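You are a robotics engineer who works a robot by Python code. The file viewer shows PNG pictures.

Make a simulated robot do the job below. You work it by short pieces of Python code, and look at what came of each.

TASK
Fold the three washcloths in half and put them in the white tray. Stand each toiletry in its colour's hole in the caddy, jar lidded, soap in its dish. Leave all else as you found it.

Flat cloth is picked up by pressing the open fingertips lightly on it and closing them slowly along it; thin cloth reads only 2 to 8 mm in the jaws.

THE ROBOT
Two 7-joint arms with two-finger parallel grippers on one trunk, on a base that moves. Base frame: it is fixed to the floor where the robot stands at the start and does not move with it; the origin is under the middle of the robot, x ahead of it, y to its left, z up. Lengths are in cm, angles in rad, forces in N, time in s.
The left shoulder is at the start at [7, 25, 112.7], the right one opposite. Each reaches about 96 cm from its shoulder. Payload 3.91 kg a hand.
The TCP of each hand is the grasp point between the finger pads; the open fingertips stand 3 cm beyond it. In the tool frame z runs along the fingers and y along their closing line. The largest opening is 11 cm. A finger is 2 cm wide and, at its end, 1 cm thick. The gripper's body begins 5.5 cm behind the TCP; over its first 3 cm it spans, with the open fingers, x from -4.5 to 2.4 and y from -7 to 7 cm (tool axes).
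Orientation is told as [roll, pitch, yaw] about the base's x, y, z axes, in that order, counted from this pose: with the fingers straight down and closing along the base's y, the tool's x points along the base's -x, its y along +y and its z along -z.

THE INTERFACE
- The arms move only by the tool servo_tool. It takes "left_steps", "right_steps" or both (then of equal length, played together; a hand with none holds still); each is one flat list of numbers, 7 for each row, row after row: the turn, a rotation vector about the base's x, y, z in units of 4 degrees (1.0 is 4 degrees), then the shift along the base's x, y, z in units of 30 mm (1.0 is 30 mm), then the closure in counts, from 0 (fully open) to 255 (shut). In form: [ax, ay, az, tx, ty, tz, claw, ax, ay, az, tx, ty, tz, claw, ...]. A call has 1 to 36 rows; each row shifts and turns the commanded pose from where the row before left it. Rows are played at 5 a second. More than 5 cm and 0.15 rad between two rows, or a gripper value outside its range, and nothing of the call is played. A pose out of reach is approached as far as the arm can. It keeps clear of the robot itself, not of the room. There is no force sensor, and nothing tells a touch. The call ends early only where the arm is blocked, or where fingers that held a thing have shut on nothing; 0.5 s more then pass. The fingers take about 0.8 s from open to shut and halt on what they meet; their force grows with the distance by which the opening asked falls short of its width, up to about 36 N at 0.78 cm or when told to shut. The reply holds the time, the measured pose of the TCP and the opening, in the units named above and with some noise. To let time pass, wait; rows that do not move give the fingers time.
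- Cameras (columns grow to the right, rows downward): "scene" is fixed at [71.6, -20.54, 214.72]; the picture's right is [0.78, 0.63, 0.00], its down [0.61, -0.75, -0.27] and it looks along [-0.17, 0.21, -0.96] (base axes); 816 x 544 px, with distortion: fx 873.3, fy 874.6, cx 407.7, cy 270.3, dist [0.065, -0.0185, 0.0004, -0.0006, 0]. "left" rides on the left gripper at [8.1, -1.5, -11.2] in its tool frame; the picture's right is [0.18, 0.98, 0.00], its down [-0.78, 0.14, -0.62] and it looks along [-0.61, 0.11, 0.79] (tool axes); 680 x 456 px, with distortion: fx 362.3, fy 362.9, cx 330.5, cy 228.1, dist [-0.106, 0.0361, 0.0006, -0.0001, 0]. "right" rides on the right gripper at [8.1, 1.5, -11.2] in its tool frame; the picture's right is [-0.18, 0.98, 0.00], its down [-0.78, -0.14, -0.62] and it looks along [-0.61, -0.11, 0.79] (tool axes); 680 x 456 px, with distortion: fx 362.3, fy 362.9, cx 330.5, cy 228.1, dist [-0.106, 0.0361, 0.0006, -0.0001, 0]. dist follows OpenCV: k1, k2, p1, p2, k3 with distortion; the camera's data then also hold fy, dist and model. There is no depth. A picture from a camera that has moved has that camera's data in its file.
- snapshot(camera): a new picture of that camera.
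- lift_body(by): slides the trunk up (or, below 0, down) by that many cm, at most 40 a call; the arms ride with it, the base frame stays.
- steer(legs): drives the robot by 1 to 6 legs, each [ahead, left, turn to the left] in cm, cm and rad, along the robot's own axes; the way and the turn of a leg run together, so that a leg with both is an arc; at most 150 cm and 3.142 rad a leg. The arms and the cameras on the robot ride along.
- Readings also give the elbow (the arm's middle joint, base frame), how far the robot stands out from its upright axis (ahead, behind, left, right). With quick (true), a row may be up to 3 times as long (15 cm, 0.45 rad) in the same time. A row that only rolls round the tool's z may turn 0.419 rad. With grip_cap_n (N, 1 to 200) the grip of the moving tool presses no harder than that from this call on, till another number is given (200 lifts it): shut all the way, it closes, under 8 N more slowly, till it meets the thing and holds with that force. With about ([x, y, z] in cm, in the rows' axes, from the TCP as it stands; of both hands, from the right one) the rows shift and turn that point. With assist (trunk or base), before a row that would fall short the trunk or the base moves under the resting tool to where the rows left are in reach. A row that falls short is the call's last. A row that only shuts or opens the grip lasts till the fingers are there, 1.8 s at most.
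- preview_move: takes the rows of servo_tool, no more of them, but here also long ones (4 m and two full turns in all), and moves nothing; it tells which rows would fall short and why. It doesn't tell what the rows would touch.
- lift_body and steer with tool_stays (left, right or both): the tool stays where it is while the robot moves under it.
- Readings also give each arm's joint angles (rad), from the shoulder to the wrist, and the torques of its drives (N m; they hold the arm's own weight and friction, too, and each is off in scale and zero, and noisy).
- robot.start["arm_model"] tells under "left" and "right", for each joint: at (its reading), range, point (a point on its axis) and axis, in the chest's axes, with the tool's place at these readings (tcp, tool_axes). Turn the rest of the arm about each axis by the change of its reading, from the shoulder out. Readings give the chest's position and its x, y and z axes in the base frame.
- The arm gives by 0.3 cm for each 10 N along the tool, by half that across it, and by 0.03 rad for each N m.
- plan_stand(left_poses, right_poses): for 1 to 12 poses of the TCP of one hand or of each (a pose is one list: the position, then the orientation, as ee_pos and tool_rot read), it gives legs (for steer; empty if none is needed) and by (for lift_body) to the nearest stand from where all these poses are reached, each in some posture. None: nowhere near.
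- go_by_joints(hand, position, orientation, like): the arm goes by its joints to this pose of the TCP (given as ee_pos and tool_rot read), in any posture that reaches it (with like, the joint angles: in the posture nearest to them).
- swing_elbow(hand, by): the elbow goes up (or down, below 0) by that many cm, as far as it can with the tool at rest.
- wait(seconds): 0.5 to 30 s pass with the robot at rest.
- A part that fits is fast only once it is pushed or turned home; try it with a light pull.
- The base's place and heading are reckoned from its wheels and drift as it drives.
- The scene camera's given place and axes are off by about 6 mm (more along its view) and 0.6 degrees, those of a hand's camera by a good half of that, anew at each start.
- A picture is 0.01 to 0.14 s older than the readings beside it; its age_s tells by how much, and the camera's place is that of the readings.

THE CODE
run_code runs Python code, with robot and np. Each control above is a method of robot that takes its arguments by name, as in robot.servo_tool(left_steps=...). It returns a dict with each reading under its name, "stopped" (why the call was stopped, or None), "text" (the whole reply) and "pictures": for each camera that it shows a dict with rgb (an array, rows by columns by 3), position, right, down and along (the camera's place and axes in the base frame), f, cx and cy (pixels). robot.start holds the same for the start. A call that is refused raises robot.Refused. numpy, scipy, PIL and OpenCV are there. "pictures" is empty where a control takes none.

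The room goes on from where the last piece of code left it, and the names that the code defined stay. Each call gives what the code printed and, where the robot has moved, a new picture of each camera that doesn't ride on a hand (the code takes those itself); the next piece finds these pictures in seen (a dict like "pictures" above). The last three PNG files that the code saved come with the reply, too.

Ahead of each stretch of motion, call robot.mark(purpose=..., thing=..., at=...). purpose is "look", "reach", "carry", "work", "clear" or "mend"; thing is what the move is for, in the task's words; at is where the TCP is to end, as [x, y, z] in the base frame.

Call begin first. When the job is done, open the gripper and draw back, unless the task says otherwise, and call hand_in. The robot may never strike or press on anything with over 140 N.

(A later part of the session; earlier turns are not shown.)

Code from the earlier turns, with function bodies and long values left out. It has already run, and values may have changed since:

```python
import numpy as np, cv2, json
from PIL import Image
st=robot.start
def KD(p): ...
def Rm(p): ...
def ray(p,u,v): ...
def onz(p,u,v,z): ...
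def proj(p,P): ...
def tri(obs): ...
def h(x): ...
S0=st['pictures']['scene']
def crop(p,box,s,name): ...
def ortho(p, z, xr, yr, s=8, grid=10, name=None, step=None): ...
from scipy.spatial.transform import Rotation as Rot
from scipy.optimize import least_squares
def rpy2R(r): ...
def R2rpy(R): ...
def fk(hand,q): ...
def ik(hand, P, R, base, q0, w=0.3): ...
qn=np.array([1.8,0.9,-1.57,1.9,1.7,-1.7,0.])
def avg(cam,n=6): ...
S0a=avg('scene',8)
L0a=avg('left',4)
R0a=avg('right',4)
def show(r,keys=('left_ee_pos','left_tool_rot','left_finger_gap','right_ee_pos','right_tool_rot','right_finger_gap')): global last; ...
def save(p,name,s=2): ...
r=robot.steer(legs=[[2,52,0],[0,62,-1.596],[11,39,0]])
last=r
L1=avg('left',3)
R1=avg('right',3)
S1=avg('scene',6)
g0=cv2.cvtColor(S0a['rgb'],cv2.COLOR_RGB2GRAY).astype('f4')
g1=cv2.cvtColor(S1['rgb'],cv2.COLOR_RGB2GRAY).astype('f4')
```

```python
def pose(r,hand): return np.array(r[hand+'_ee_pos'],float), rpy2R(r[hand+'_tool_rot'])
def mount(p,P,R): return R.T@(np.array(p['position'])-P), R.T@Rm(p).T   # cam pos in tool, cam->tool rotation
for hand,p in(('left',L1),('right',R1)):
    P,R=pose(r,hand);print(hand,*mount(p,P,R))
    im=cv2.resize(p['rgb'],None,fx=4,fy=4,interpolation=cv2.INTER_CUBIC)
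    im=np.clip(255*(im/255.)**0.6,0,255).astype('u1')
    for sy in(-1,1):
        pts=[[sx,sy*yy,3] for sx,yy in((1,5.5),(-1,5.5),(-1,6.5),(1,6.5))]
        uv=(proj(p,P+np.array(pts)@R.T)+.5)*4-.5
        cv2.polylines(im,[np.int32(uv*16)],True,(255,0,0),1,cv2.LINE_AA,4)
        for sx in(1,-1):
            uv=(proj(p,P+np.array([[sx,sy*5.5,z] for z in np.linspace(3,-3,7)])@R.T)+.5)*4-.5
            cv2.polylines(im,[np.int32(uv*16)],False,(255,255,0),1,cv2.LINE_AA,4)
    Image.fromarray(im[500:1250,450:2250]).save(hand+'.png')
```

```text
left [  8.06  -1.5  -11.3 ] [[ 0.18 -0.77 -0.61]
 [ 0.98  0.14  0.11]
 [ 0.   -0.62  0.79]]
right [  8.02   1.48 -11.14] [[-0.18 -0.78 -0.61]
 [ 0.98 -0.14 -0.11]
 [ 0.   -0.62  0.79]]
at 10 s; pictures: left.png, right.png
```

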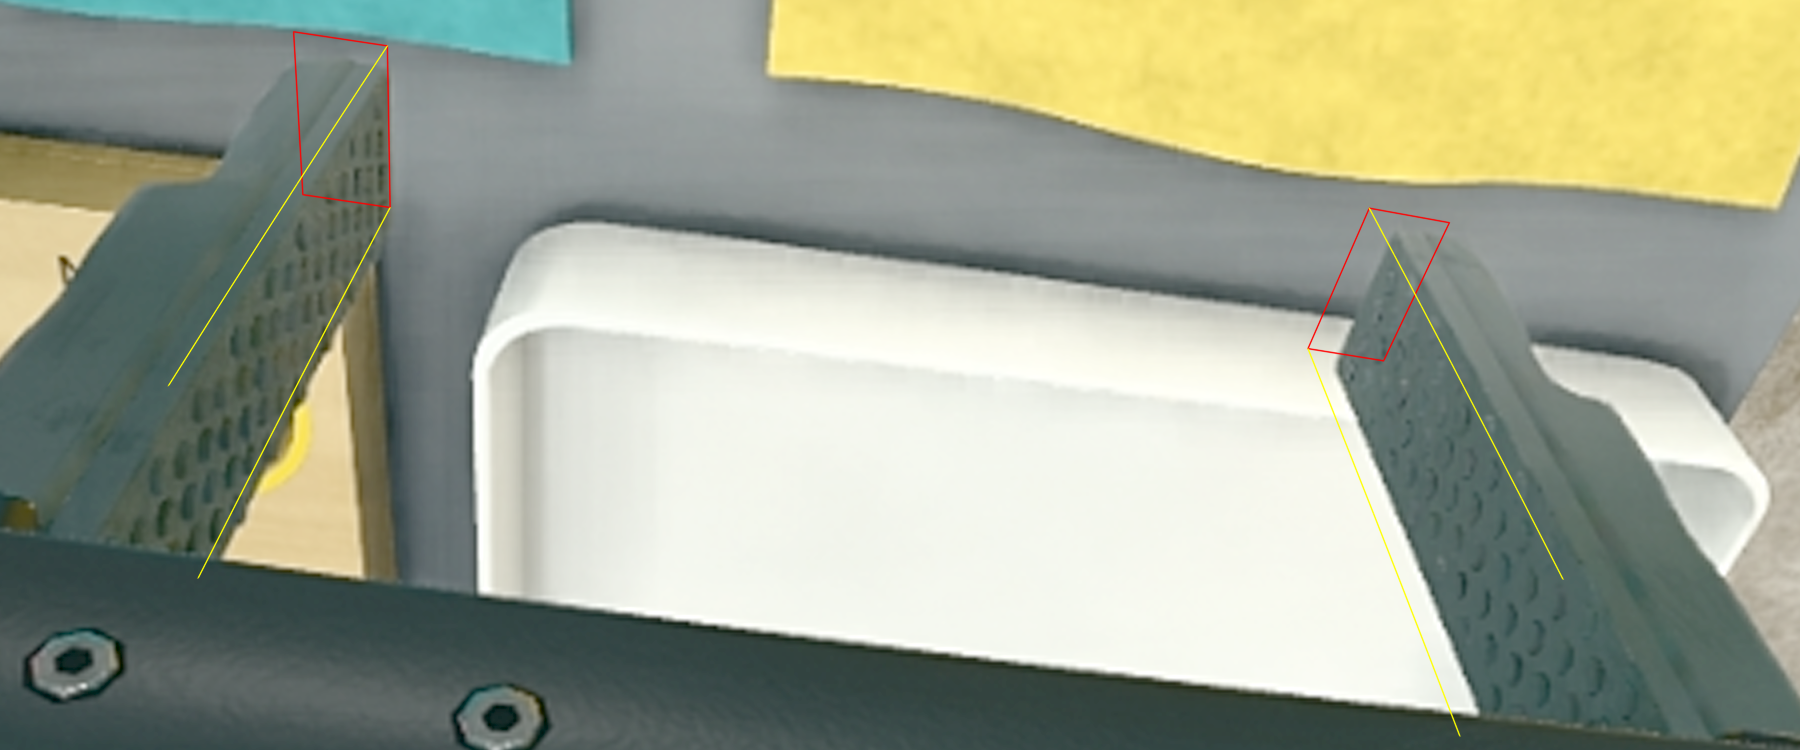

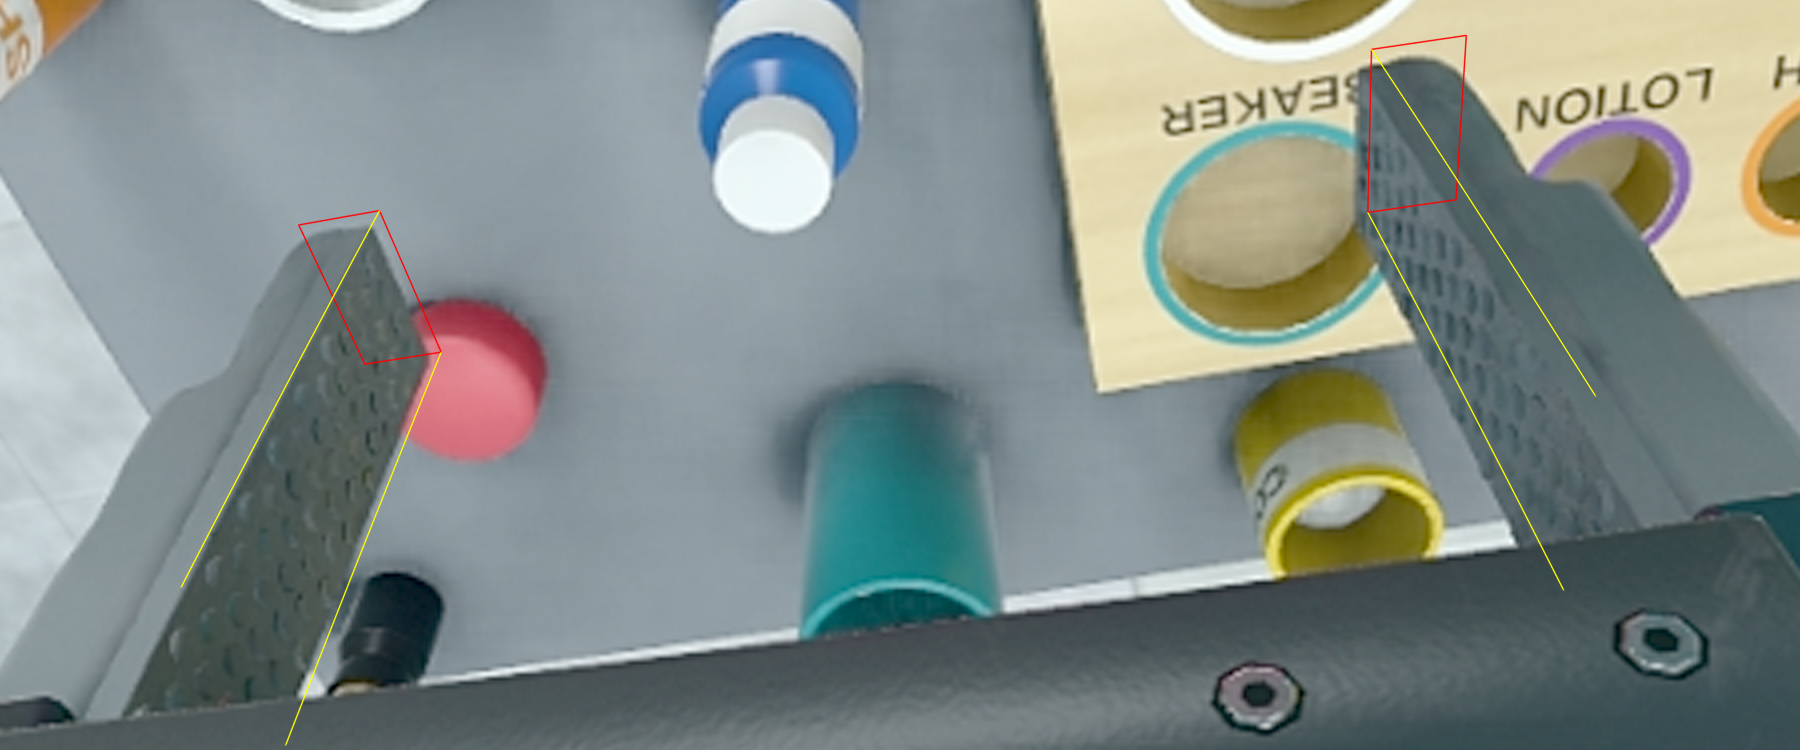

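```python
from scipy.ndimage import map_coordinates, gaussian_filter1d
MT={}
for hand,p in(('left',L0a),('right',R0a)):
    sg=-1 if hand=='left' else 1
    P,R=pose(st,hand); _,Rc=mount(p,P,R)
    al=np.array([-0.6068,-0.1107*sg,0.7871]);
    MT[hand]=(np.array([8.1,1.5*sg,-11.2]),Rc)
print(MT)
def fitcirc(p,c,R,z=None,w=0.35,mode='grad',n=72,ret=False,angs=None,sign=None,it=3):
    # fit a horizontal circle's edge at height c[2]; returns centre, radius, inlier share
    c=np.array(c,float);img=cv2.cvtColor(p['rgb'],cv2.COLOR_RGB2LAB).astype(float)
    A=np.linspace(0,2*np.pi,n,endpoint=False) if angs is None else np.array(angs)
    for k in range(it):
        ww=w if k==0 else min(w,0.2)
        rr=R+np.linspace(-ww,ww,41)
        P=c+np.stack([np.outer(np.cos(A),rr),np.outer(np.sin(A),rr),np.zeros((len(A),41))],-1)
        uv=proj(p,P.reshape(-1,3))
        pr=np.stack([map_coordinates(img[...,j],[uv[:,1],uv[:,0]],order=1,mode='nearest') for j in range(3)],-1).reshape(len(A),41,3)
        g=gaussian_filter1d(pr,2.0,axis=1,order=1)
        G=np.linalg.norm(g*[1,1.5,1.5],axis=-1) if sign is None else g@np.array(sign,float)
        i=G.argmax(1);s=G.max(1);ok=(i>0)&(i<40)&(s>0.3*np.median(s))
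        uv3=uv.reshape(len(A),41,2)[np.arange(len(A)),i];H,W=img.shape[:2]
        ok&=(uv3[:,0]>2)&(uv3[:,0]<W-3)&(uv3[:,1]>2)&(uv3[:,1]<H-3)
        Q=P[np.arange(len(A)),i][ok][:,:2]
        if len(Q)<6: return c,R,0
        s_=least_squares(lambda x:np.linalg.norm(Q-x[:2],axis=1)-x[2],[c[0],c[1],R],loss='cauchy',f_scale=0.04)
        c[:2]=s_.x[:2];R=s_.x[2]
    inl=float((np.abs(s_.fun)<0.06).sum()/len(A))
    return c,R,inl
WOODSIGN={'soap':(-.3,0,1),'salts':(0,-1,1),'brush':(1,0,.3),'cotton':(0,0,-1),'beaker':(.3,1,.5),'lotion':(.5,-.5,1),'wash':(.5,-1,-.5),'rinse':(.5,0,1),'shampoo':(1,1,0)}
H0={'soap':(74.25,15.7,3.52),'salts':(83.7,15.7,2.63),'brush':(90.68,16.15,2.02),'cotton':(98.1,14.95,3.02),'beaker':(73.05,7.35,3.33),'lotion':(81.38,6.72,2.23),'wash':(87.14,6.57,2.23),'rinse':(92.9,6.42,2.23),'shampoo':(98.66,6.27,2.23)}
OBS=[]; PICS={}
def addpic(name,p,cam,stand): PICS[name]=dict(p=p,cam=cam,stand=stand)
addpic('S',S0a,'scene',None);addpic('L0',L0a,'left',0);addpic('R0',R0a,'right',0);addpic('L1',L1,'left',1);addpic('R1',R1,'right',1)
RR={}
for k,v in H0.items():
    c,R,q=fitcirc(S0a,[v[0],v[1],84.9],v[2],sign=WOODSIGN[k],w=.25);RR[k]=R;print('S',k,c,round(R,3),q)
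    OBS.append(('S','h_'+k,*proj(S0a,c)[0],0.15))
for pn,p,lst in(('R1',R1,{'soap':(71.4,13.9),'salts':(80.75,13.45),'brush':(87.7,13.45),'beaker':(69.75,5.7),'wash':(83.65,4.2),'rinse':(89.3,3.8)}),
                ('R0',R0a,{'soap':onz(R0a,h(1177),h(418),84.9)[:2]}),
                ('L1',L1,{'brush':onz(L1,h(164),h(416),84.9)[:2],'lotion':onz(L1,h(52),h(536),84.9)[:2]})):
    for k,v in lst.items():
        c,R,q=fitcirc(p,[v[0],v[1],84.9],RR[k],sign=WOODSIGN[k],w=.3);print(pn,k,c,round(R,3),round(R/RR[k],3),q)
        if q>.5:OBS.append((pn,'h_'+k,*proj(p,c)[0],0.3))
```

```text
{'left': (array([  8.1,  -1.5, -11.2]), array([[ 0.18, -0.78, -0.61],
       [ 0.98,  0.14,  0.11],
       [ 0.  , -0.61,  0.79]])), 'right': (array([  8.1,   1.5, -11.2]), array([[-0.18, -0.78, -0.6 ],
       [ 0.98, -0.14, -0.11],
       [ 0.  , -0.61,  0.79]]))}
S soap [74.25 15.69 84.9 ] 3.519 0.9166666666666666
S salts [83.7  15.73 84.9 ] 2.643 1.0
S brush [90.67 16.14 84.9 ] 2.002 0.9861111111111112
S cotton [98.08 14.93 84.9 ] 3.047 0.9583333333333334
S beaker [73.04  7.38 84.9 ] 3.327 0.9722222222222222
S lotion [81.37  6.74 84.9 ] 2.213 0.9583333333333334
S wash [87.13  6.58 84.9 ] 2.224 0.9861111111111112
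S rinse [92.9   6.43 84.9 ] 2.217 0.9861111111111112
S shampoo [98.65  6.28 84.9 ] 2.222 1.0
R1 soap [71.41 13.89 84.9 ] 3.496 0.993 0.9722222222222222
R1 salts [80.79 13.42 84.9 ] 2.602 0.984 1.0
R1 brush [87.71 13.46 84.9 ] 1.994 0.996 1.0
R1 beaker [69.73  5.72 84.9 ] 3.292 0.99 0.7777777777777778
R1 wash [83.64  4.23 84.9 ] 2.199 0.989 0.9861111111111112
R1 rinse [89.31  3.78 84.9 ] 2.184 0.985 0.9722222222222222
R0 soap [74.61 15.22 84.9 ] 3.472 0.987 0.9027777777777778
L1 brush [88.29 12.68 84.9 ] 2.057 1.028 1.0
L1 lotion [78.29  3.5  84.9 ] 2.267 1.024 0.9027777777777778
at 10 s; pictures: none, as the robot has not moved
```

```python
def ob(pn,d,sig=0.7):
    for k,(u,v) in d.items(): OBS.append((pn,k,h(u),h(v),sig))
ob('S',dict(t_pA=(1211,204),t_pB=(1458,386),t_pC=(1267,617),t_pD=(1017,420),t_tA=(1506,416),t_tD=(1304,637),t_tC=(1564,861),t_yD=(1618,898),
   h_c1=(1126,562),h_c2=(1494,855),h_c3=(1353,1041),h_c4=(981,737),knob=(1034,259),orange=(884,349),green=(1147,151),purple=(1025,332),blue=(1027,548),beaker=(892,703),jar=(1006,846),dish=(972,442)),0.5)
ob('L0',dict(knob=(650,283),orange=(147,199),green=(883,469),purple=(404,437),h_c4=(3,527)),1.0)
ob('R0',dict(blue=(1329,270),beaker=(948,285),jar=(869,481),h_c1=(1306,315),t_pC=(1278,443),t_tD=(1268,476)),1.0)
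ob('L1',dict(t_tC=(510,281),t_yD=(610,287),t_yC=(1114,354)))
ob('R1',dict(t_pD=(385,70),h_c1=(720,98),h_c4=(776,445),purple=(179,49),orange=(139,310),blue=(611,339),dish=(386,196),jar=(902,513)))
def q4(u,v): return ((u+450+.5)/4-.5,(v+500+.5)/4-.5)
FING={'left':[((1,-5.5,3),q4(386,70)),((-1,-5.5,3),q4(390,228)),((1,5.5,3),q4(1398,234)),((-1,5.5,3),q4(1335,371))],
      'right':[((1,-5.5,3),q4(372,228)),((-1,-5.5,3),q4(430,362)),((1,5.5,3),q4(1358,68)),((-1,5.5,3),q4(1357,225))]}
def Rz(a): return Rot.from_euler('z',a).as_matrix()
def rv(v): return Rot.from_rotvec(v).as_matrix()
def withpose(p,pos,Rcw):
    q=dict(p);q['position']=pos;q['right'],q['down'],q['along']=Rcw.T;return q
def toolof(p,hand):
    t,Rc=MT[hand];R=Rm(p).T@Rc.T;return np.array(p['position'])-R@t,R
def corr(p,hand,m=None):
    # picture with the mount correction applied (odometry frame)
    m=CAL[hand] if m is None else m
    P,R=toolof(p,hand);t,Rc=MT[hand]
    return withpose(p,P+R@(t+m[:3]),R@rv(m[3:])@Rc)
C0=np.array([80,20,0.])
def o2w(T,P): return (np.array(P,float)-C0)@Rz(T[2]).T+C0+[T[0],T[1],0]
def w2o(T,P): return (np.array(P,float)-C0-[T[0],T[1],0])@Rz(T[2])+C0
CAL={'scene':np.zeros(6),'left':np.zeros(6),'right':np.zeros(6)};ST={0:np.zeros(3),1:np.array([3,2,.04])};PE={};LM={};ZZ={'t':81.6,'h':84.9}
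def wpic(pn,cal=None,stn=None,pe=None):
    cal=cal or CAL;stn=stn or ST;pe=pe or PE;d=PICS[pn];p=d['p']
    if d['cam']=='scene': return withpose(p,p['position']+cal['scene'][:3],rv(cal['scene'][3:])@Rm(p).T)
    q=corr(p,d['cam'],cal[d['cam']]);T=stn[d['stand']];e=pe.get(pn,np.zeros(6))
    return withpose(p,o2w(T,q['position'])+e[:3],rv(e[3:])@Rz(T[2])@Rm(q).T)
def pj(p,P):
    c=(np.atleast_2d(P)-p['position'])@np.array([p['right'],p['down'],p['along']]).T;D=p['dist']
    x=c[:,0]/c[:,2];y=c[:,1]/c[:,2];r2=x*x+y*y;k=1+D[0]*r2+D[1]*r2*r2
    return np.stack([p['f']*(x*k+2*D[2]*x*y+D[3]*(r2+2*x*x))+p['cx'],p['fy']*(y*k+D[2]*(r2+2*y*y)+2*D[3]*x*y)+p['cy']],1)
EXTRA=[]
def BA(verbose=True):
    global CAL,ST,PE,LM,ZZ
    names=sorted({o[1] for o in OBS});pns=[k for k in PICS if PICS[k]['cam']!='scene'];sts=[k for k in ST if k!=0]
    fl=lambda n:n[:2] in('t_','h_')
    for n in names:
        if n not in LM:
            os_=[o for o in OBS if o[1]==n]
            LM[n]=onz(wpic(os_[0][0]),os_[0][2],os_[0][3],ZZ[n[0]]) if fl(n) else tri([(wpic(o[0]),o[2],o[3]) for o in os_])[0]
    x0=np.concatenate([CAL['scene'],CAL['left'],CAL['right'],[ZZ['t'],ZZ['h']]]+[ST[k] for k in sts]+[PE.get(k,np.zeros(6)) for k in pns]+[LM[n][:2] if fl(n) else LM[n] for n in names])
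    def un(x):
        cal={'scene':x[:6],'left':x[6:12],'right':x[12:18]};zz={'t':x[18],'h':x[19]};i=20;stn={0:np.zeros(3)};pe={};lm={}
        for k in sts:stn[k]=x[i:i+3];i+=3
        for k in pns:pe[k]=x[i:i+6];i+=6
        for n in names:
            if fl(n):lm[n]=np.r_[x[i:i+2],zz[n[0]]];i+=2
            else:lm[n]=x[i:i+3];i+=3
        return cal,zz,stn,pe,lm
    by={k:[o for o in OBS if o[0]==k] for k in PICS}
    def f(x):
        cal,zz,stn,pe,lm=un(x);res=[]
        for k,os_ in by.items():
            if os_:res.append(((pj(wpic(k,cal,stn,pe),[lm[o[1]] for o in os_])-[o[2:4] for o in os_])/np.array([o[4] for o in os_])[:,None]).ravel())
        for hd in('left','right'):
            t,Rc=MT[hd];q=withpose(L0a,t+cal[hd][:3],rv(cal[hd][3:])@Rc)
            res.append((pj(q,[a for a,b in FING[hd]])-[b for a,b in FING[hd]]).ravel()/1.0)
            res.append(cal[hd]/([.25]*3+[.005]*3))
        res.append(cal['scene']/([.5,.5,.9]+[.008]*3))
        for k in pns:res.append(pe[k]/([.18]*3+[.004]*3))
        for g in EXTRA:res.append(np.atleast_1d(g(cal,zz,stn,pe,lm)))
        return np.concatenate(res)
    s=least_squares(f,x0,loss='soft_l1',f_scale=2,x_scale='jac',max_nfev=25)
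    CAL,ZZ,ST,PE,LM=un(s.x)
    if verbose:
        print('cost',s.cost,len(s.fun));print({k:np.r_[v[:3],np.degrees(v[3:])] for k,v in CAL.items()},ZZ,{k:np.r_[v[:2],np.degrees(v[2])] for k,v in ST.items()})
        for k in pns:print(k,np.r_[PE[k][:3],np.degrees(PE[k][3:])])
        for o in OBS:
            e=pj(wpic(o[0]),LM[o[1]])[0]-o[2:4]
            if np.linalg.norm(e)>2.5*o[4]:print('res',o[:2],e)
BA()
for k,v in LM.items():print(k,v,'odo',w2o(ST[1],v))
```

```text
cost 39.229486781271355 178
{'scene': array([ 0.32,  0.32,  0.62,  0.06, -0.25, -0.2 ]), 'left': array([-0.12, -0.12,  0.46,  0.04,  0.01,  0.14]), 'right': array([ 0.1 , -0.02,  0.08, -0.4 , -0.21, -0.19])} {'t': np.float64(82.05282951514803), 'h': np.float64(84.66833745537812)} {0: array([0., 0., 0.]), 1: array([3.16, 3.17, 2.89])}
L0 [-0.02 -0.01 -0.11 -0.03 -0.05 -0.01]
R0 [-0.02 -0.03  0.25  0.4  -0.07 -0.01]
L1 [-0.09  0.07 -0.16  0.16 -0.02 -0.14]
R1 [ 0.09 -0.07  0.02 -0.15  0.01  0.02]
res ('S', 'h_c1') [ 0.46 -1.62]
res ('R1', 'h_c1') [1.28 3.66]
beaker [62.6   1.04 89.03] odo [58.35 -1.07 89.03]
blue [63.37 15.9  91.04] odo [59.86 13.74 91.04]
dish [54.43 21.9  84.84] odo [51.24 20.18 84.84]
green [51.3  47.33 91.27] odo [49.39 45.73 91.27]
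h_beaker [74.04  8.01 84.67] odo [70.13  5.32 84.67]
h_brush [91.83 16.79 84.67] odo [88.33 13.19 84.67]
h_c1 [69.45 21.98 84.67] odo [66.24 19.5  84.67]
h_c2 [103.48  20.69  84.67] odo [100.17  16.49  84.67]
h_c3 [102.84   3.33  84.67] odo [98.65 -0.81 84.67]
h_c4 [69.09  4.01 84.67] odo [64.98  1.57 84.67]
h_cotton [99.31 15.57 84.67] odo [95.74 11.59 84.67]
h_lotion [82.43  7.35 84.67] odo [78.47  4.23 84.67]
h_rinse [94.05  7.01 84.67] odo [90.06  3.31 84.67]
h_salts [84.81 16.39 84.67] odo [81.3  13.15 84.67]
h_shampoo [99.84  6.84 84.67] odo [95.83  2.85 84.67]
h_soap [75.29 16.38 84.67] odo [71.8  13.61 84.67]
h_wash [88.24  7.18 84.67] odo [84.26  3.77 84.67]
jar [75.47 -1.48 85.8 ] odo [71.07 -4.23 85.8 ]
knob [48.69 37.76 84.15] odo [46.3  36.31 84.15]
orange [45.44 21.67 91.03] odo [42.24 20.4  91.03]
purple [52.98 29.42 91.35] odo [50.17 27.76 91.35]
t_pA [56.77 51.79 82.05] odo [55.08 49.91 82.05]
t_pB [81.53 51.12 82.05] odo [79.78 47.99 82.05]
t_pC [80.62 25.89 82.05] odo [77.6  22.85 82.05]
t_pD [55.63 26.47 82.05] odo [52.67 24.68 82.05]
t_tA [85.9  51.36 82.05] odo [84.16 48.01 82.05]
t_tC [108.34  24.39  82.05] odo [105.21  19.95  82.05]
t_tD [83.72 26.37 82.05] odo [80.72 23.17 82.05]
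t_yC [137.72  24.37  82.05] odo [134.55  18.45  82.05]
t_yD [112.83  24.6   82.05] odo [109.7   19.93  82.05]
at 10 s; pictures: none, as the robot has not moved
```

```python
OBS[:]=[o for o in OBS if o[:2]!=('R1','h_c1')];ob('R1',dict(h_c1=(722,111)))
BA()
def clothmask(im,col):
    hs=cv2.cvtColor(im,cv2.COLOR_RGB2HSV).astype(int);H,S_,V=hs[...,0],hs[...,1],hs[...,2]
    m={'pink':((H>150)|(H<3))&(S_>35)&(V>90),'teal':(H>82)&(H<101)&(S_>125)&(V>45),'yellow':(H>18)&(H<34)&(S_>140)&(V>70)}[col].astype('u1')
    m=cv2.morphologyEx(m,cv2.MORPH_OPEN,np.ones((5,5)));n,l,s,_=cv2.connectedComponentsWithStats(m)
    return l==1+s[1:,4].argmax() if n>1 else m>0
def opic(stand):   # scene picture in the told frame of a stand
    q=wpic('S');T=ST[stand];return withpose(q,w2o(T,q['position']),Rz(-T[2])@Rm(q).T)
xr,yr,s=(40,115),(15,55),16
im=ortho(opic(1),ZZ['t'],xr,yr,s,grid=0);m=clothmask(im,'pink');yy,xx=np.nonzero(m)
X=xr[0]+xx/s;Y=yr[1]-yy/s;print('pink',X.mean(),Y.mean(),m.sum()/s/s)
for x in(56,58,62,66,70,74,76):k=abs(X-x)<.3;print(x,Y[k].min(),Y[k].max(),Y[k].mean())
k=abs(Y-Y.mean())<1;print(X[k].min(),X[k].max())
ortho(opic(1),ZZ['t'],xr,yr,s,grid=5,name='a.png')
def basenow(r): b=r['robot x, y, heading'];return (r['chest position'][0],r['chest position'][1],b[2],r['chest position'][2])
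for hand,P,yaw in(('right',[57.8,36.9,103],-.076),('right',[57.8,36.9,85],-.076),('left',[74.6,35.5,85],np.pi-.076)):
    print(hand,*ik(hand,P,rpy2R([0,0,yaw]),basenow(last),qn))
def claw(gap): return float(np.clip(255*(1-gap/11.),0,255))
CL={'left':0.,'right':0.}
def mkrows(P0,R0_,c0,pts):
    rows=[];P,R=P0,R0_
    for Pn,Rn,c in pts:
        rows+=list(np.degrees(Rot.from_matrix(Rn@R.T).as_rotvec())/4)+list((np.array(Pn)-P)/3)+[float(np.clip(c,0,255))];P,R=np.array(Pn,float),Rn
    return [float(x) for x in rows]
def slerp(Ra,Rb,t): return rv(Rot.from_matrix(Rb@Ra.T).as_rotvec()*t)@Ra
def dense(P0,R0_,c0,wps,rad=3.):
    # polyline with rounded corners; returns arrays by a common parameter (segment index)
    K=[(np.array(P0,float),R0_,c0)]
    for w in wps: K.append((np.array(w[0],float),K[-1][1] if w[1] is None else w[1],K[-1][2] if len(w)<3 or w[2] is None else w[2]))
    N=60;out=[]
    for i in range(len(K)-1):
        for t in np.arange(N)/N: out.append([K[i][0]+t*(K[i+1][0]-K[i][0]),slerp(K[i][1],K[i+1][1],t),K[i][2]+t*(K[i+1][2]-K[i][2])])
    out.append(list(K[-1]))
    for i in range(1,len(K)-1):
        la=np.linalg.norm(K[i][0]-K[i-1][0]);lb=np.linalg.norm(K[i+1][0]-K[i][0])
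        if min(la,lb)<.3 or rad<=0: continue
        a=max(1,int(N*min(.45,rad/la)));b=max(1,int(N*min(.45,rad/lb)));A,B,Cc=out[i*N-a][0],K[i][0],out[i*N+b][0]
        for j in range(-a+1,b):
            t=.5+.5*(j/a if j<0 else j/b);out[i*N+j][0]=(1-t)**2*A+2*t*(1-t)*B+t*t*Cc
    return out
def plan(spec,v=3.6,w=.125,rad=3.,n=None,ease=True,start=None):
    D={hd:dense(*(start[hd] if start else pose(last,hd)),CL[hd],wps,rad) for hd,wps in spec.items()}
    L=len(next(iter(D.values())));vv=np.repeat(v,60) if np.ndim(v) else np.full(L-1,v)
    cost=np.array([max(max(np.linalg.norm(d[i+1][0]-d[i][0])/vv[i],Rot.from_matrix(d[i+1][1]@d[i][1].T).magnitude()/w,abs(d[i+1][2]-d[i][2])/64) for d in D.values()) for i in range(L-1)])+1e-6
    S=np.r_[0,np.cumsum(cost)];m=int(np.ceil(S[-1]+(1.2 if ease and S[-1]>1 else 0))) if n is None else n
    st_=np.ones(m)
    if ease and m>2: st_[0]=.5;st_[-1]=.4
    T=np.cumsum(st_)/st_.sum()*S[-1];idx=np.interp(T,S,np.arange(L));res={}
    for hd,d in D.items():
        pts=[]
        for x in idx:
            i=min(int(x),L-2);t=x-i;pts.append((d[i][0]+t*(d[i+1][0]-d[i][0]),slerp(d[i][1],d[i+1][1],t),d[i][2]+t*(d[i+1][2]-d[i][2])))
        res[hd+'_steps']=mkrows(d[0][0],d[0][1],0,pts)
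    return res,{hd:d[-1] for hd,d in D.items()}
TG={}
def move(spec,pv=False,kw={},**k):
    rows,end=plan(spec,**k);n=len(next(iter(rows.values())))//7
    if pv:
        r=robot.preview_move(**{a:b[:252] for a,b in rows.items()});print(n,'rows',r['text']);return r
    for i in range(0,n,36):
        r=robot.servo_tool(**{a:b[i*7:(i+36)*7] for a,b in rows.items()},**kw)
        if r['stopped']:break
    global last;last=r
    for hd,e in end.items():
        CL[hd]=e[2];TG[hd]=e;P,R=pose(r,hd)
        print(hd,n,'rows t',r['clock'],'at',P,'err',P-e[0],'rot err',np.degrees(Rot.from_matrix(R@e[1].T).as_rotvec()),'gap',r[hd+'_finger_gap'],'stopped',r['stopped'])
    ex={a:b for a,b in r.items() if a not in st and a!='pictures'}
    if ex:print(ex)
    return r
def Y(a): return rpy2R([0,0,a])
move({'left':[([101,35,101.7],None),([74.6,35.5,98],Y(np.pi-.076),claw(5))]},pv=True);
```

```text
cost 25.424369569101245 178
{'scene': array([ 0.33,  0.35,  0.71,  0.01, -0.24, -0.24]), 'left': array([-0.11, -0.11,  0.46,  0.08,  0.  ,  0.15]), 'right': array([ 0.12, -0.01,  0.09, -0.37, -0.29, -0.18])} {'t': np.float64(82.05232025766739), 'h': np.float64(84.69065719636987)} {0: array([0., 0., 0.]), 1: array([3.18, 3.11, 2.83])}
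L0 [-0.04 -0.02 -0.12 -0.06 -0.05 -0.03]
R0 [-0.01 -0.02  0.22  0.33 -0.11 -0.01]
L1 [-0.1   0.06 -0.15  0.16 -0.02 -0.11]
R1 [ 0.1  -0.06  0.04 -0.16 -0.01  0.01]
pink 65.86794081226782 35.85290270985253 624.6015625
56 24.4375 49.625 37.02085056520541
58 24.1875 49.25 36.68059603108521
62 23.3125 48.5625 35.94442339487462
66 22.8125 48.3125 35.583316326530614
70 22.9375 48.0 35.440979916897504
74 22.875 47.5625 35.197934232715006
76 22.6875 47.5625 35.1492919921875
52.875 78.5625
right [ 1.84  0.87 -1.56  2.33  1.85 -1.61 -0.13] 0.0 [ 21.98  46.22 120.09]
right [ 1.39  0.87 -1.66  2.34  1.33 -1.49 -0.11] 0.0 [ 21.96  45.64 107.51]
left [ 1.41  0.32 -1.67  2.11  1.36 -1.52  0.26] 0.0 [110.1   25.11 106.39]
18 rows every row is in reach
at 10 s; pictures: scene, a.png
```

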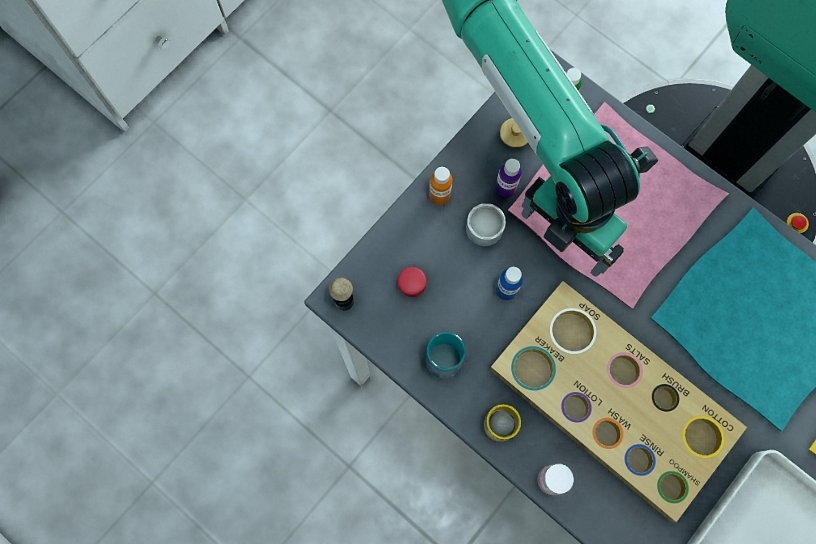

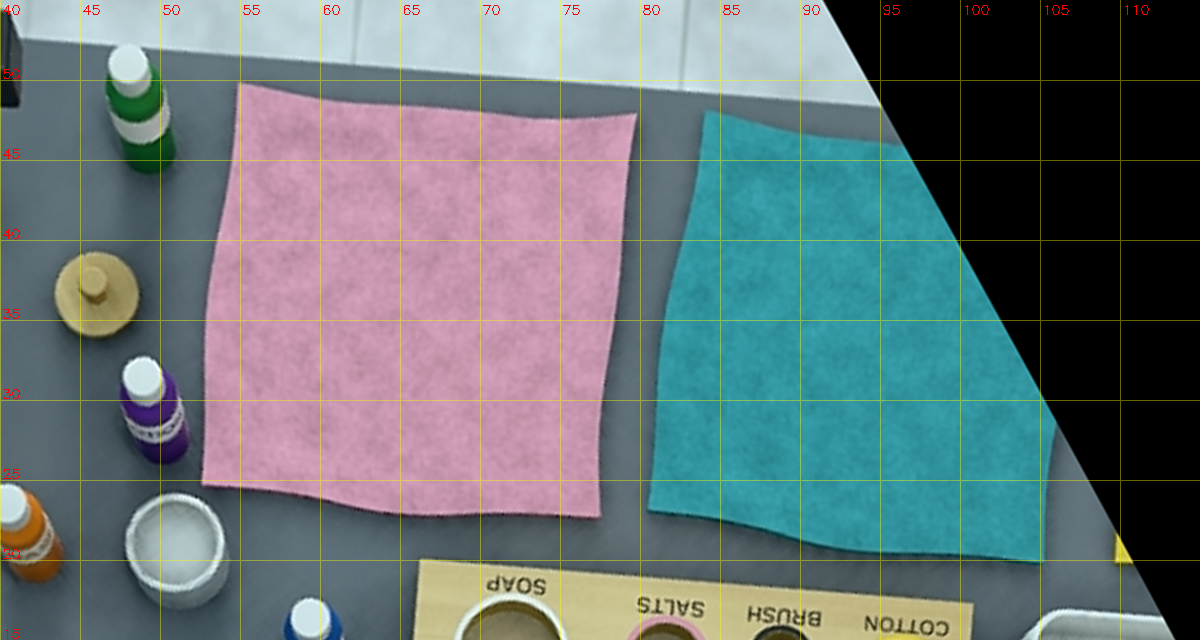

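```python
ca=-.088
robot.mark(purpose='reach',thing='pink washcloth',at=[57,36.8,85])
r=robot.go_by_joints(hand='right',position=[57,36.8,103],orientation=[0,0,ca],like=[1.84,0.87,-1.56,2.33,1.85,-1.61,-0.13])
show(r);print(r['right_joint angles'],r['right_elbow'])
robot.mark(purpose='reach',thing='pink washcloth',at=[75,35.2,85])
r=move({'left':[([104,33.5,101.7],None)]})
L2=avg('left',3);R2=avg('right',3);save(L2,'left.png');save(R2,'right.png')
```

```text
Traceback (most recent call last):
  File "code13", line 4, in <module>
    r=robot.go_by_joints(hand='right',position=[57,36.8,103],orientation=[0,0,ca],like=[1.84,0.87,-1.56,2.33,1.85,-1.61,-0.13])
Refused: it found no way there; nothing moved
at 10 s; pictures: scene
```

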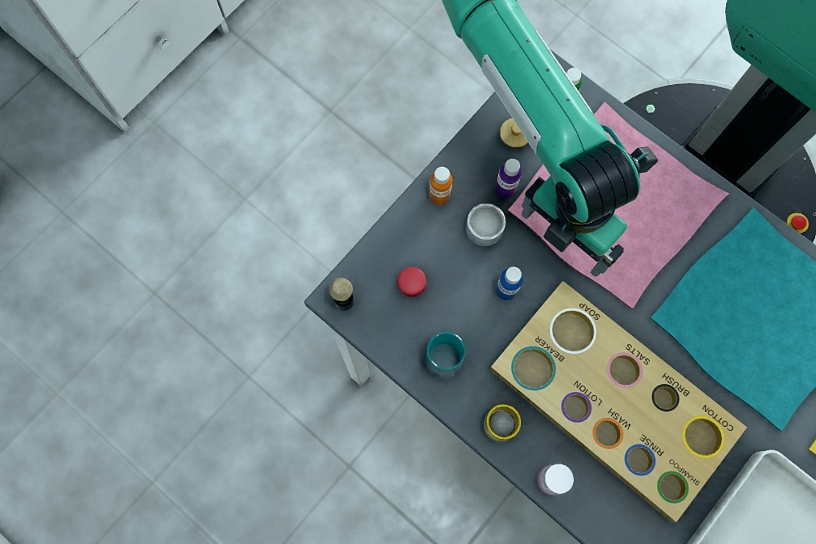

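```python
def fkw(hand,q,r):
    A=np.array(r['chest axes']).T;c=np.array(r['chest position']);p,R,pts=fk(hand,q);return A@p+c,A@R,[A@x+c for x in pts]
qa=np.array(last['right_joint angles']);qb=np.array([1.84,0.87,-1.56,2.33,1.85,-1.61,-0.13])
print(fkw('right',qa,last)[0],last['right_ee_pos'])
for t in np.linspace(0,1,9):print(t,fkw('right',qa+t*(qb-qa),last)[0])
qm=qa+.45*(qb-qa);Pm,Rmid,_=fkw('right',qm,last)
robot.mark(purpose='reach',thing='pink washcloth',at=[57,36.8,85])
r=robot.go_by_joints(hand='right',position=Pm.tolist(),orientation=R2rpy(Rmid).tolist(),like=qm.tolist())
show(r);print(r['right_joint angles'])
r=robot.go_by_joints(hand='right',position=[57,36.8,102],orientation=[0,0,ca],like=qb.tolist())
show(r);print(r['right_joint angles'],r['right_elbow'])
robot.mark(purpose='reach',thing='pink washcloth',at=[75,35.2,85])
r=move({'left':[([104,33.5,101.7],None)]})
L2=avg('left',3);R2=avg('right',3);save(L2,'left.png');save(R2,'right.png')
```

```text
[ 63.05  19.04 105.32] [63.14, 18.64, 105.06]
0.0 [ 63.05  19.04 105.32]
0.125 [ 71.88  24.25 108.05]
0.25 [ 77.85  27.27 115.  ]
0.375 [ 79.82  26.1  122.07]
0.5 [ 78.3   21.85 124.95]
0.625 [ 74.55  18.19 121.71]
0.75 [ 69.63  19.05 114.04]
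0.875 [ 63.94  25.96 106.3 ]
1.0 [ 57.42  36.88 102.84]
stopped: None | t 12.7 | left_ee_pos=[111.89, 25.76, 101.73] left_tool_rot=[0.0, 0.004, -1.676] left_finger_gap=10.99 right_ee_pos=[79.28, 23.71, 124.45] right_tool_rot=[-1.749, 1.285, 1.252] right_finger_gap=10.99
[1.827, 0.691, -1.569, 2.016, 0.192, 0.201, -1.222]
stopped: None | t 15.7 | left_ee_pos=[111.87, 25.75, 101.73] left_tool_rot=[0.0, 0.004, -1.676] left_finger_gap=10.99 right_ee_pos=[56.99, 36.85, 102.03] right_tool_rot=[0.0, 0.003, -0.089] right_finger_gap=10.99
[1.861, 0.885, -1.602, 2.347, 1.834, -1.583, -0.133] [21.4, 47.21, 120.32]
left 5 rows t 17.1 at [104.    33.54 101.71] err [0.   0.04 0.01] rot err [-0.24 -0.09  0.06] gap 10.99 stopped None
{"left joints allow a turn about the tool's z of": [4.189, -1.745]}
at 17 s; pictures: scene, left.png, right.png
```

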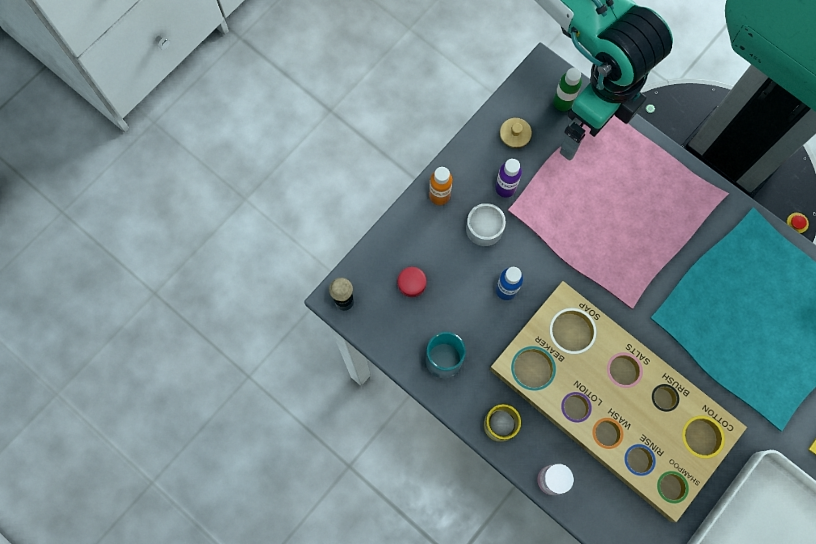

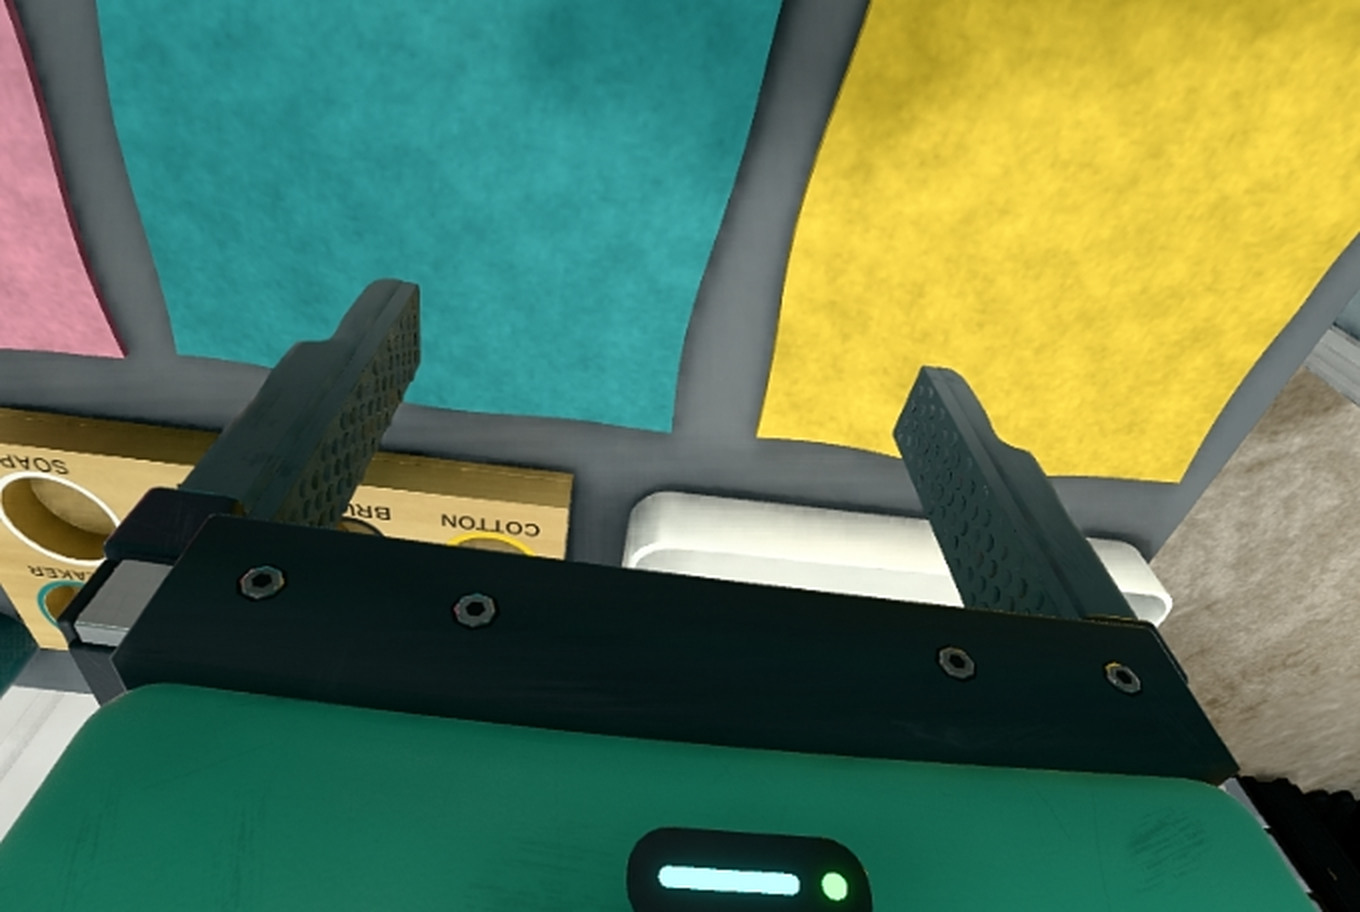

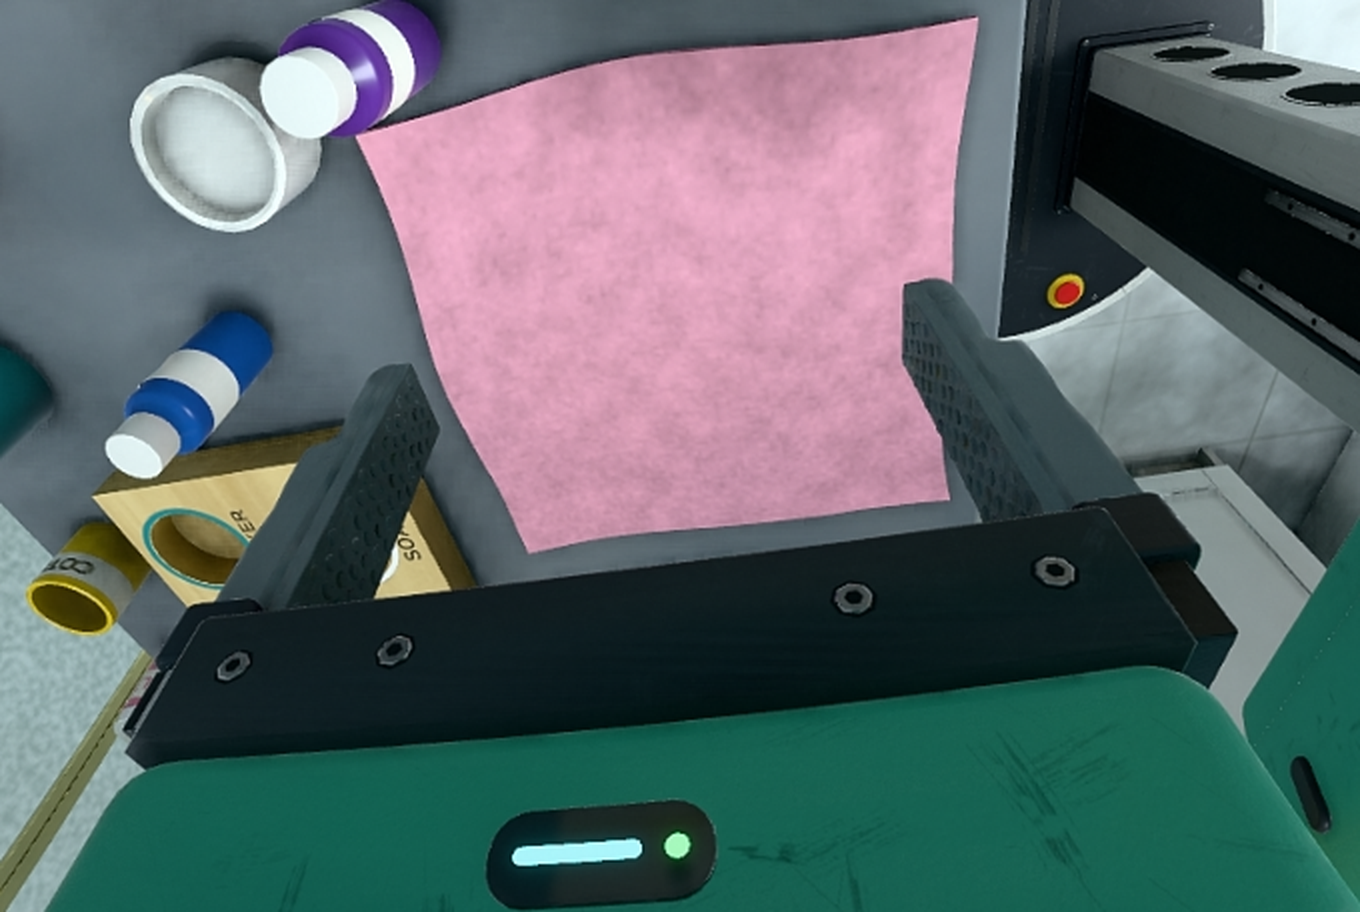

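```python
addpic('L2',L2,'left',1);addpic('R2',R2,'right',1)
ob('L2',dict(t_pC=(125,357),t_tD=(177,354),t_tC=(672,432),t_yD=(757,437),t_yC=(1181,483),h_c2=(571,509)))
ob('R2',dict(t_pA=(978,17),t_pB=(949,498),t_pC=(529,553),t_pD=(355,136),h_c4=(92,495),purple=(298,92),blue=(134,454),dish=(208,152),jar=(70,603)))
BA()
def O(pn): return corr(PICS[pn]['p'],PICS[pn]['cam'])
a=[ray(O('L1'),h(u),h(v)) for u,v in[(1215,263),(1358,341)]];b=[ray(O('L2'),h(u),h(v)) for u,v in[(1308,368),(1358,399)]]
for (o1,d1),(o2,d2) in zip(a,b):
    t=np.linalg.solve(np.c_[d1[:2],-d2[:2]],(o2-o1)[:2]);print('casing',o1+t[0]*d1)
for uv in[(1130,462),(1205,450),(1298,530),(1345,432),(1200,465)]:print(uv,onz(O('R2'),h(uv[0]),h(uv[1]),0))
crop(R2,(540,130,680,420),4,'a.png')
for pn in('R2',):
    im=ortho(O(pn),ZZ['t'],xr,yr,s,grid=0);m=clothmask(im,'pink');yy,xx=np.nonzero(m);X=xr[0]+xx/s;Yy=yr[1]-yy/s
    for x in(57,66,75):k=abs(X-x)<.3;print(x,Yy[k].min(),Yy[k].max(),Yy[k].mean())
    ortho(O(pn),ZZ['t'],xr,yr,s,grid=5,name='b.png')
for k in('purple','green','t_pA','t_pB','t_pC','t_pD'):print(k,w2o(ST[1],LM[k]))
```

```text
cost 40.69702553270713 220
{'scene': array([ 0.32,  0.31,  0.86, -0.01, -0.24, -0.35]), 'left': array([-0.12, -0.11,  0.47,  0.04,  0.02,  0.19]), 'right': array([ 0.14,  0.01,  0.09, -0.29, -0.36, -0.17])} {'t': np.float64(82.18563665894644), 'h': np.float64(84.70463882909048)} {0: array([0., 0., 0.]), 1: array([3.24, 3.02, 2.68])}
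L0 [-0.05  0.01 -0.13 -0.1  -0.07  0.03]
R0 [ 0.01 -0.05  0.27  0.32 -0.11 -0.05]
L1 [-0.11  0.05 -0.13  0.11 -0.07 -0.11]
R1 [ 0.12 -0.02  0.07 -0.17 -0.04  0.03]
L2 [-0.04  0.04 -0.19  0.13 -0.02 -0.14]
R2 [ 0.02 -0.08  0.08 -0.13 -0.06  0.02]
res ('S', 'h_c4') [ 0.82 -1.19]
casing [194.5    0.85  16.29]
casing [179.32   8.1   55.22]
(1130, 462) [161.64 110.09   0.  ]
(1205, 450) [162.64 125.9   -0.  ]
(1298, 530) [194.43 153.58   0.  ]
(1345, 432) [165.67 155.28   0.  ]
(1200, 465) [166.71 125.63   0.  ]
57 24.5625 49.625 37.083356487913306
66 23.0625 48.5 34.66002994011976
75 23.0625 47.6875 35.36807513391599
purple [50.08 27.8  91.22]
green [49.32 45.84 91.09]
t_pA [55.   49.84 82.19]
t_pB [79.76 47.91 82.19]
t_pC [77.62 22.77 82.19]
t_pD [52.74 24.67 82.19]
at 17 s; pictures: a.png, b.png
```

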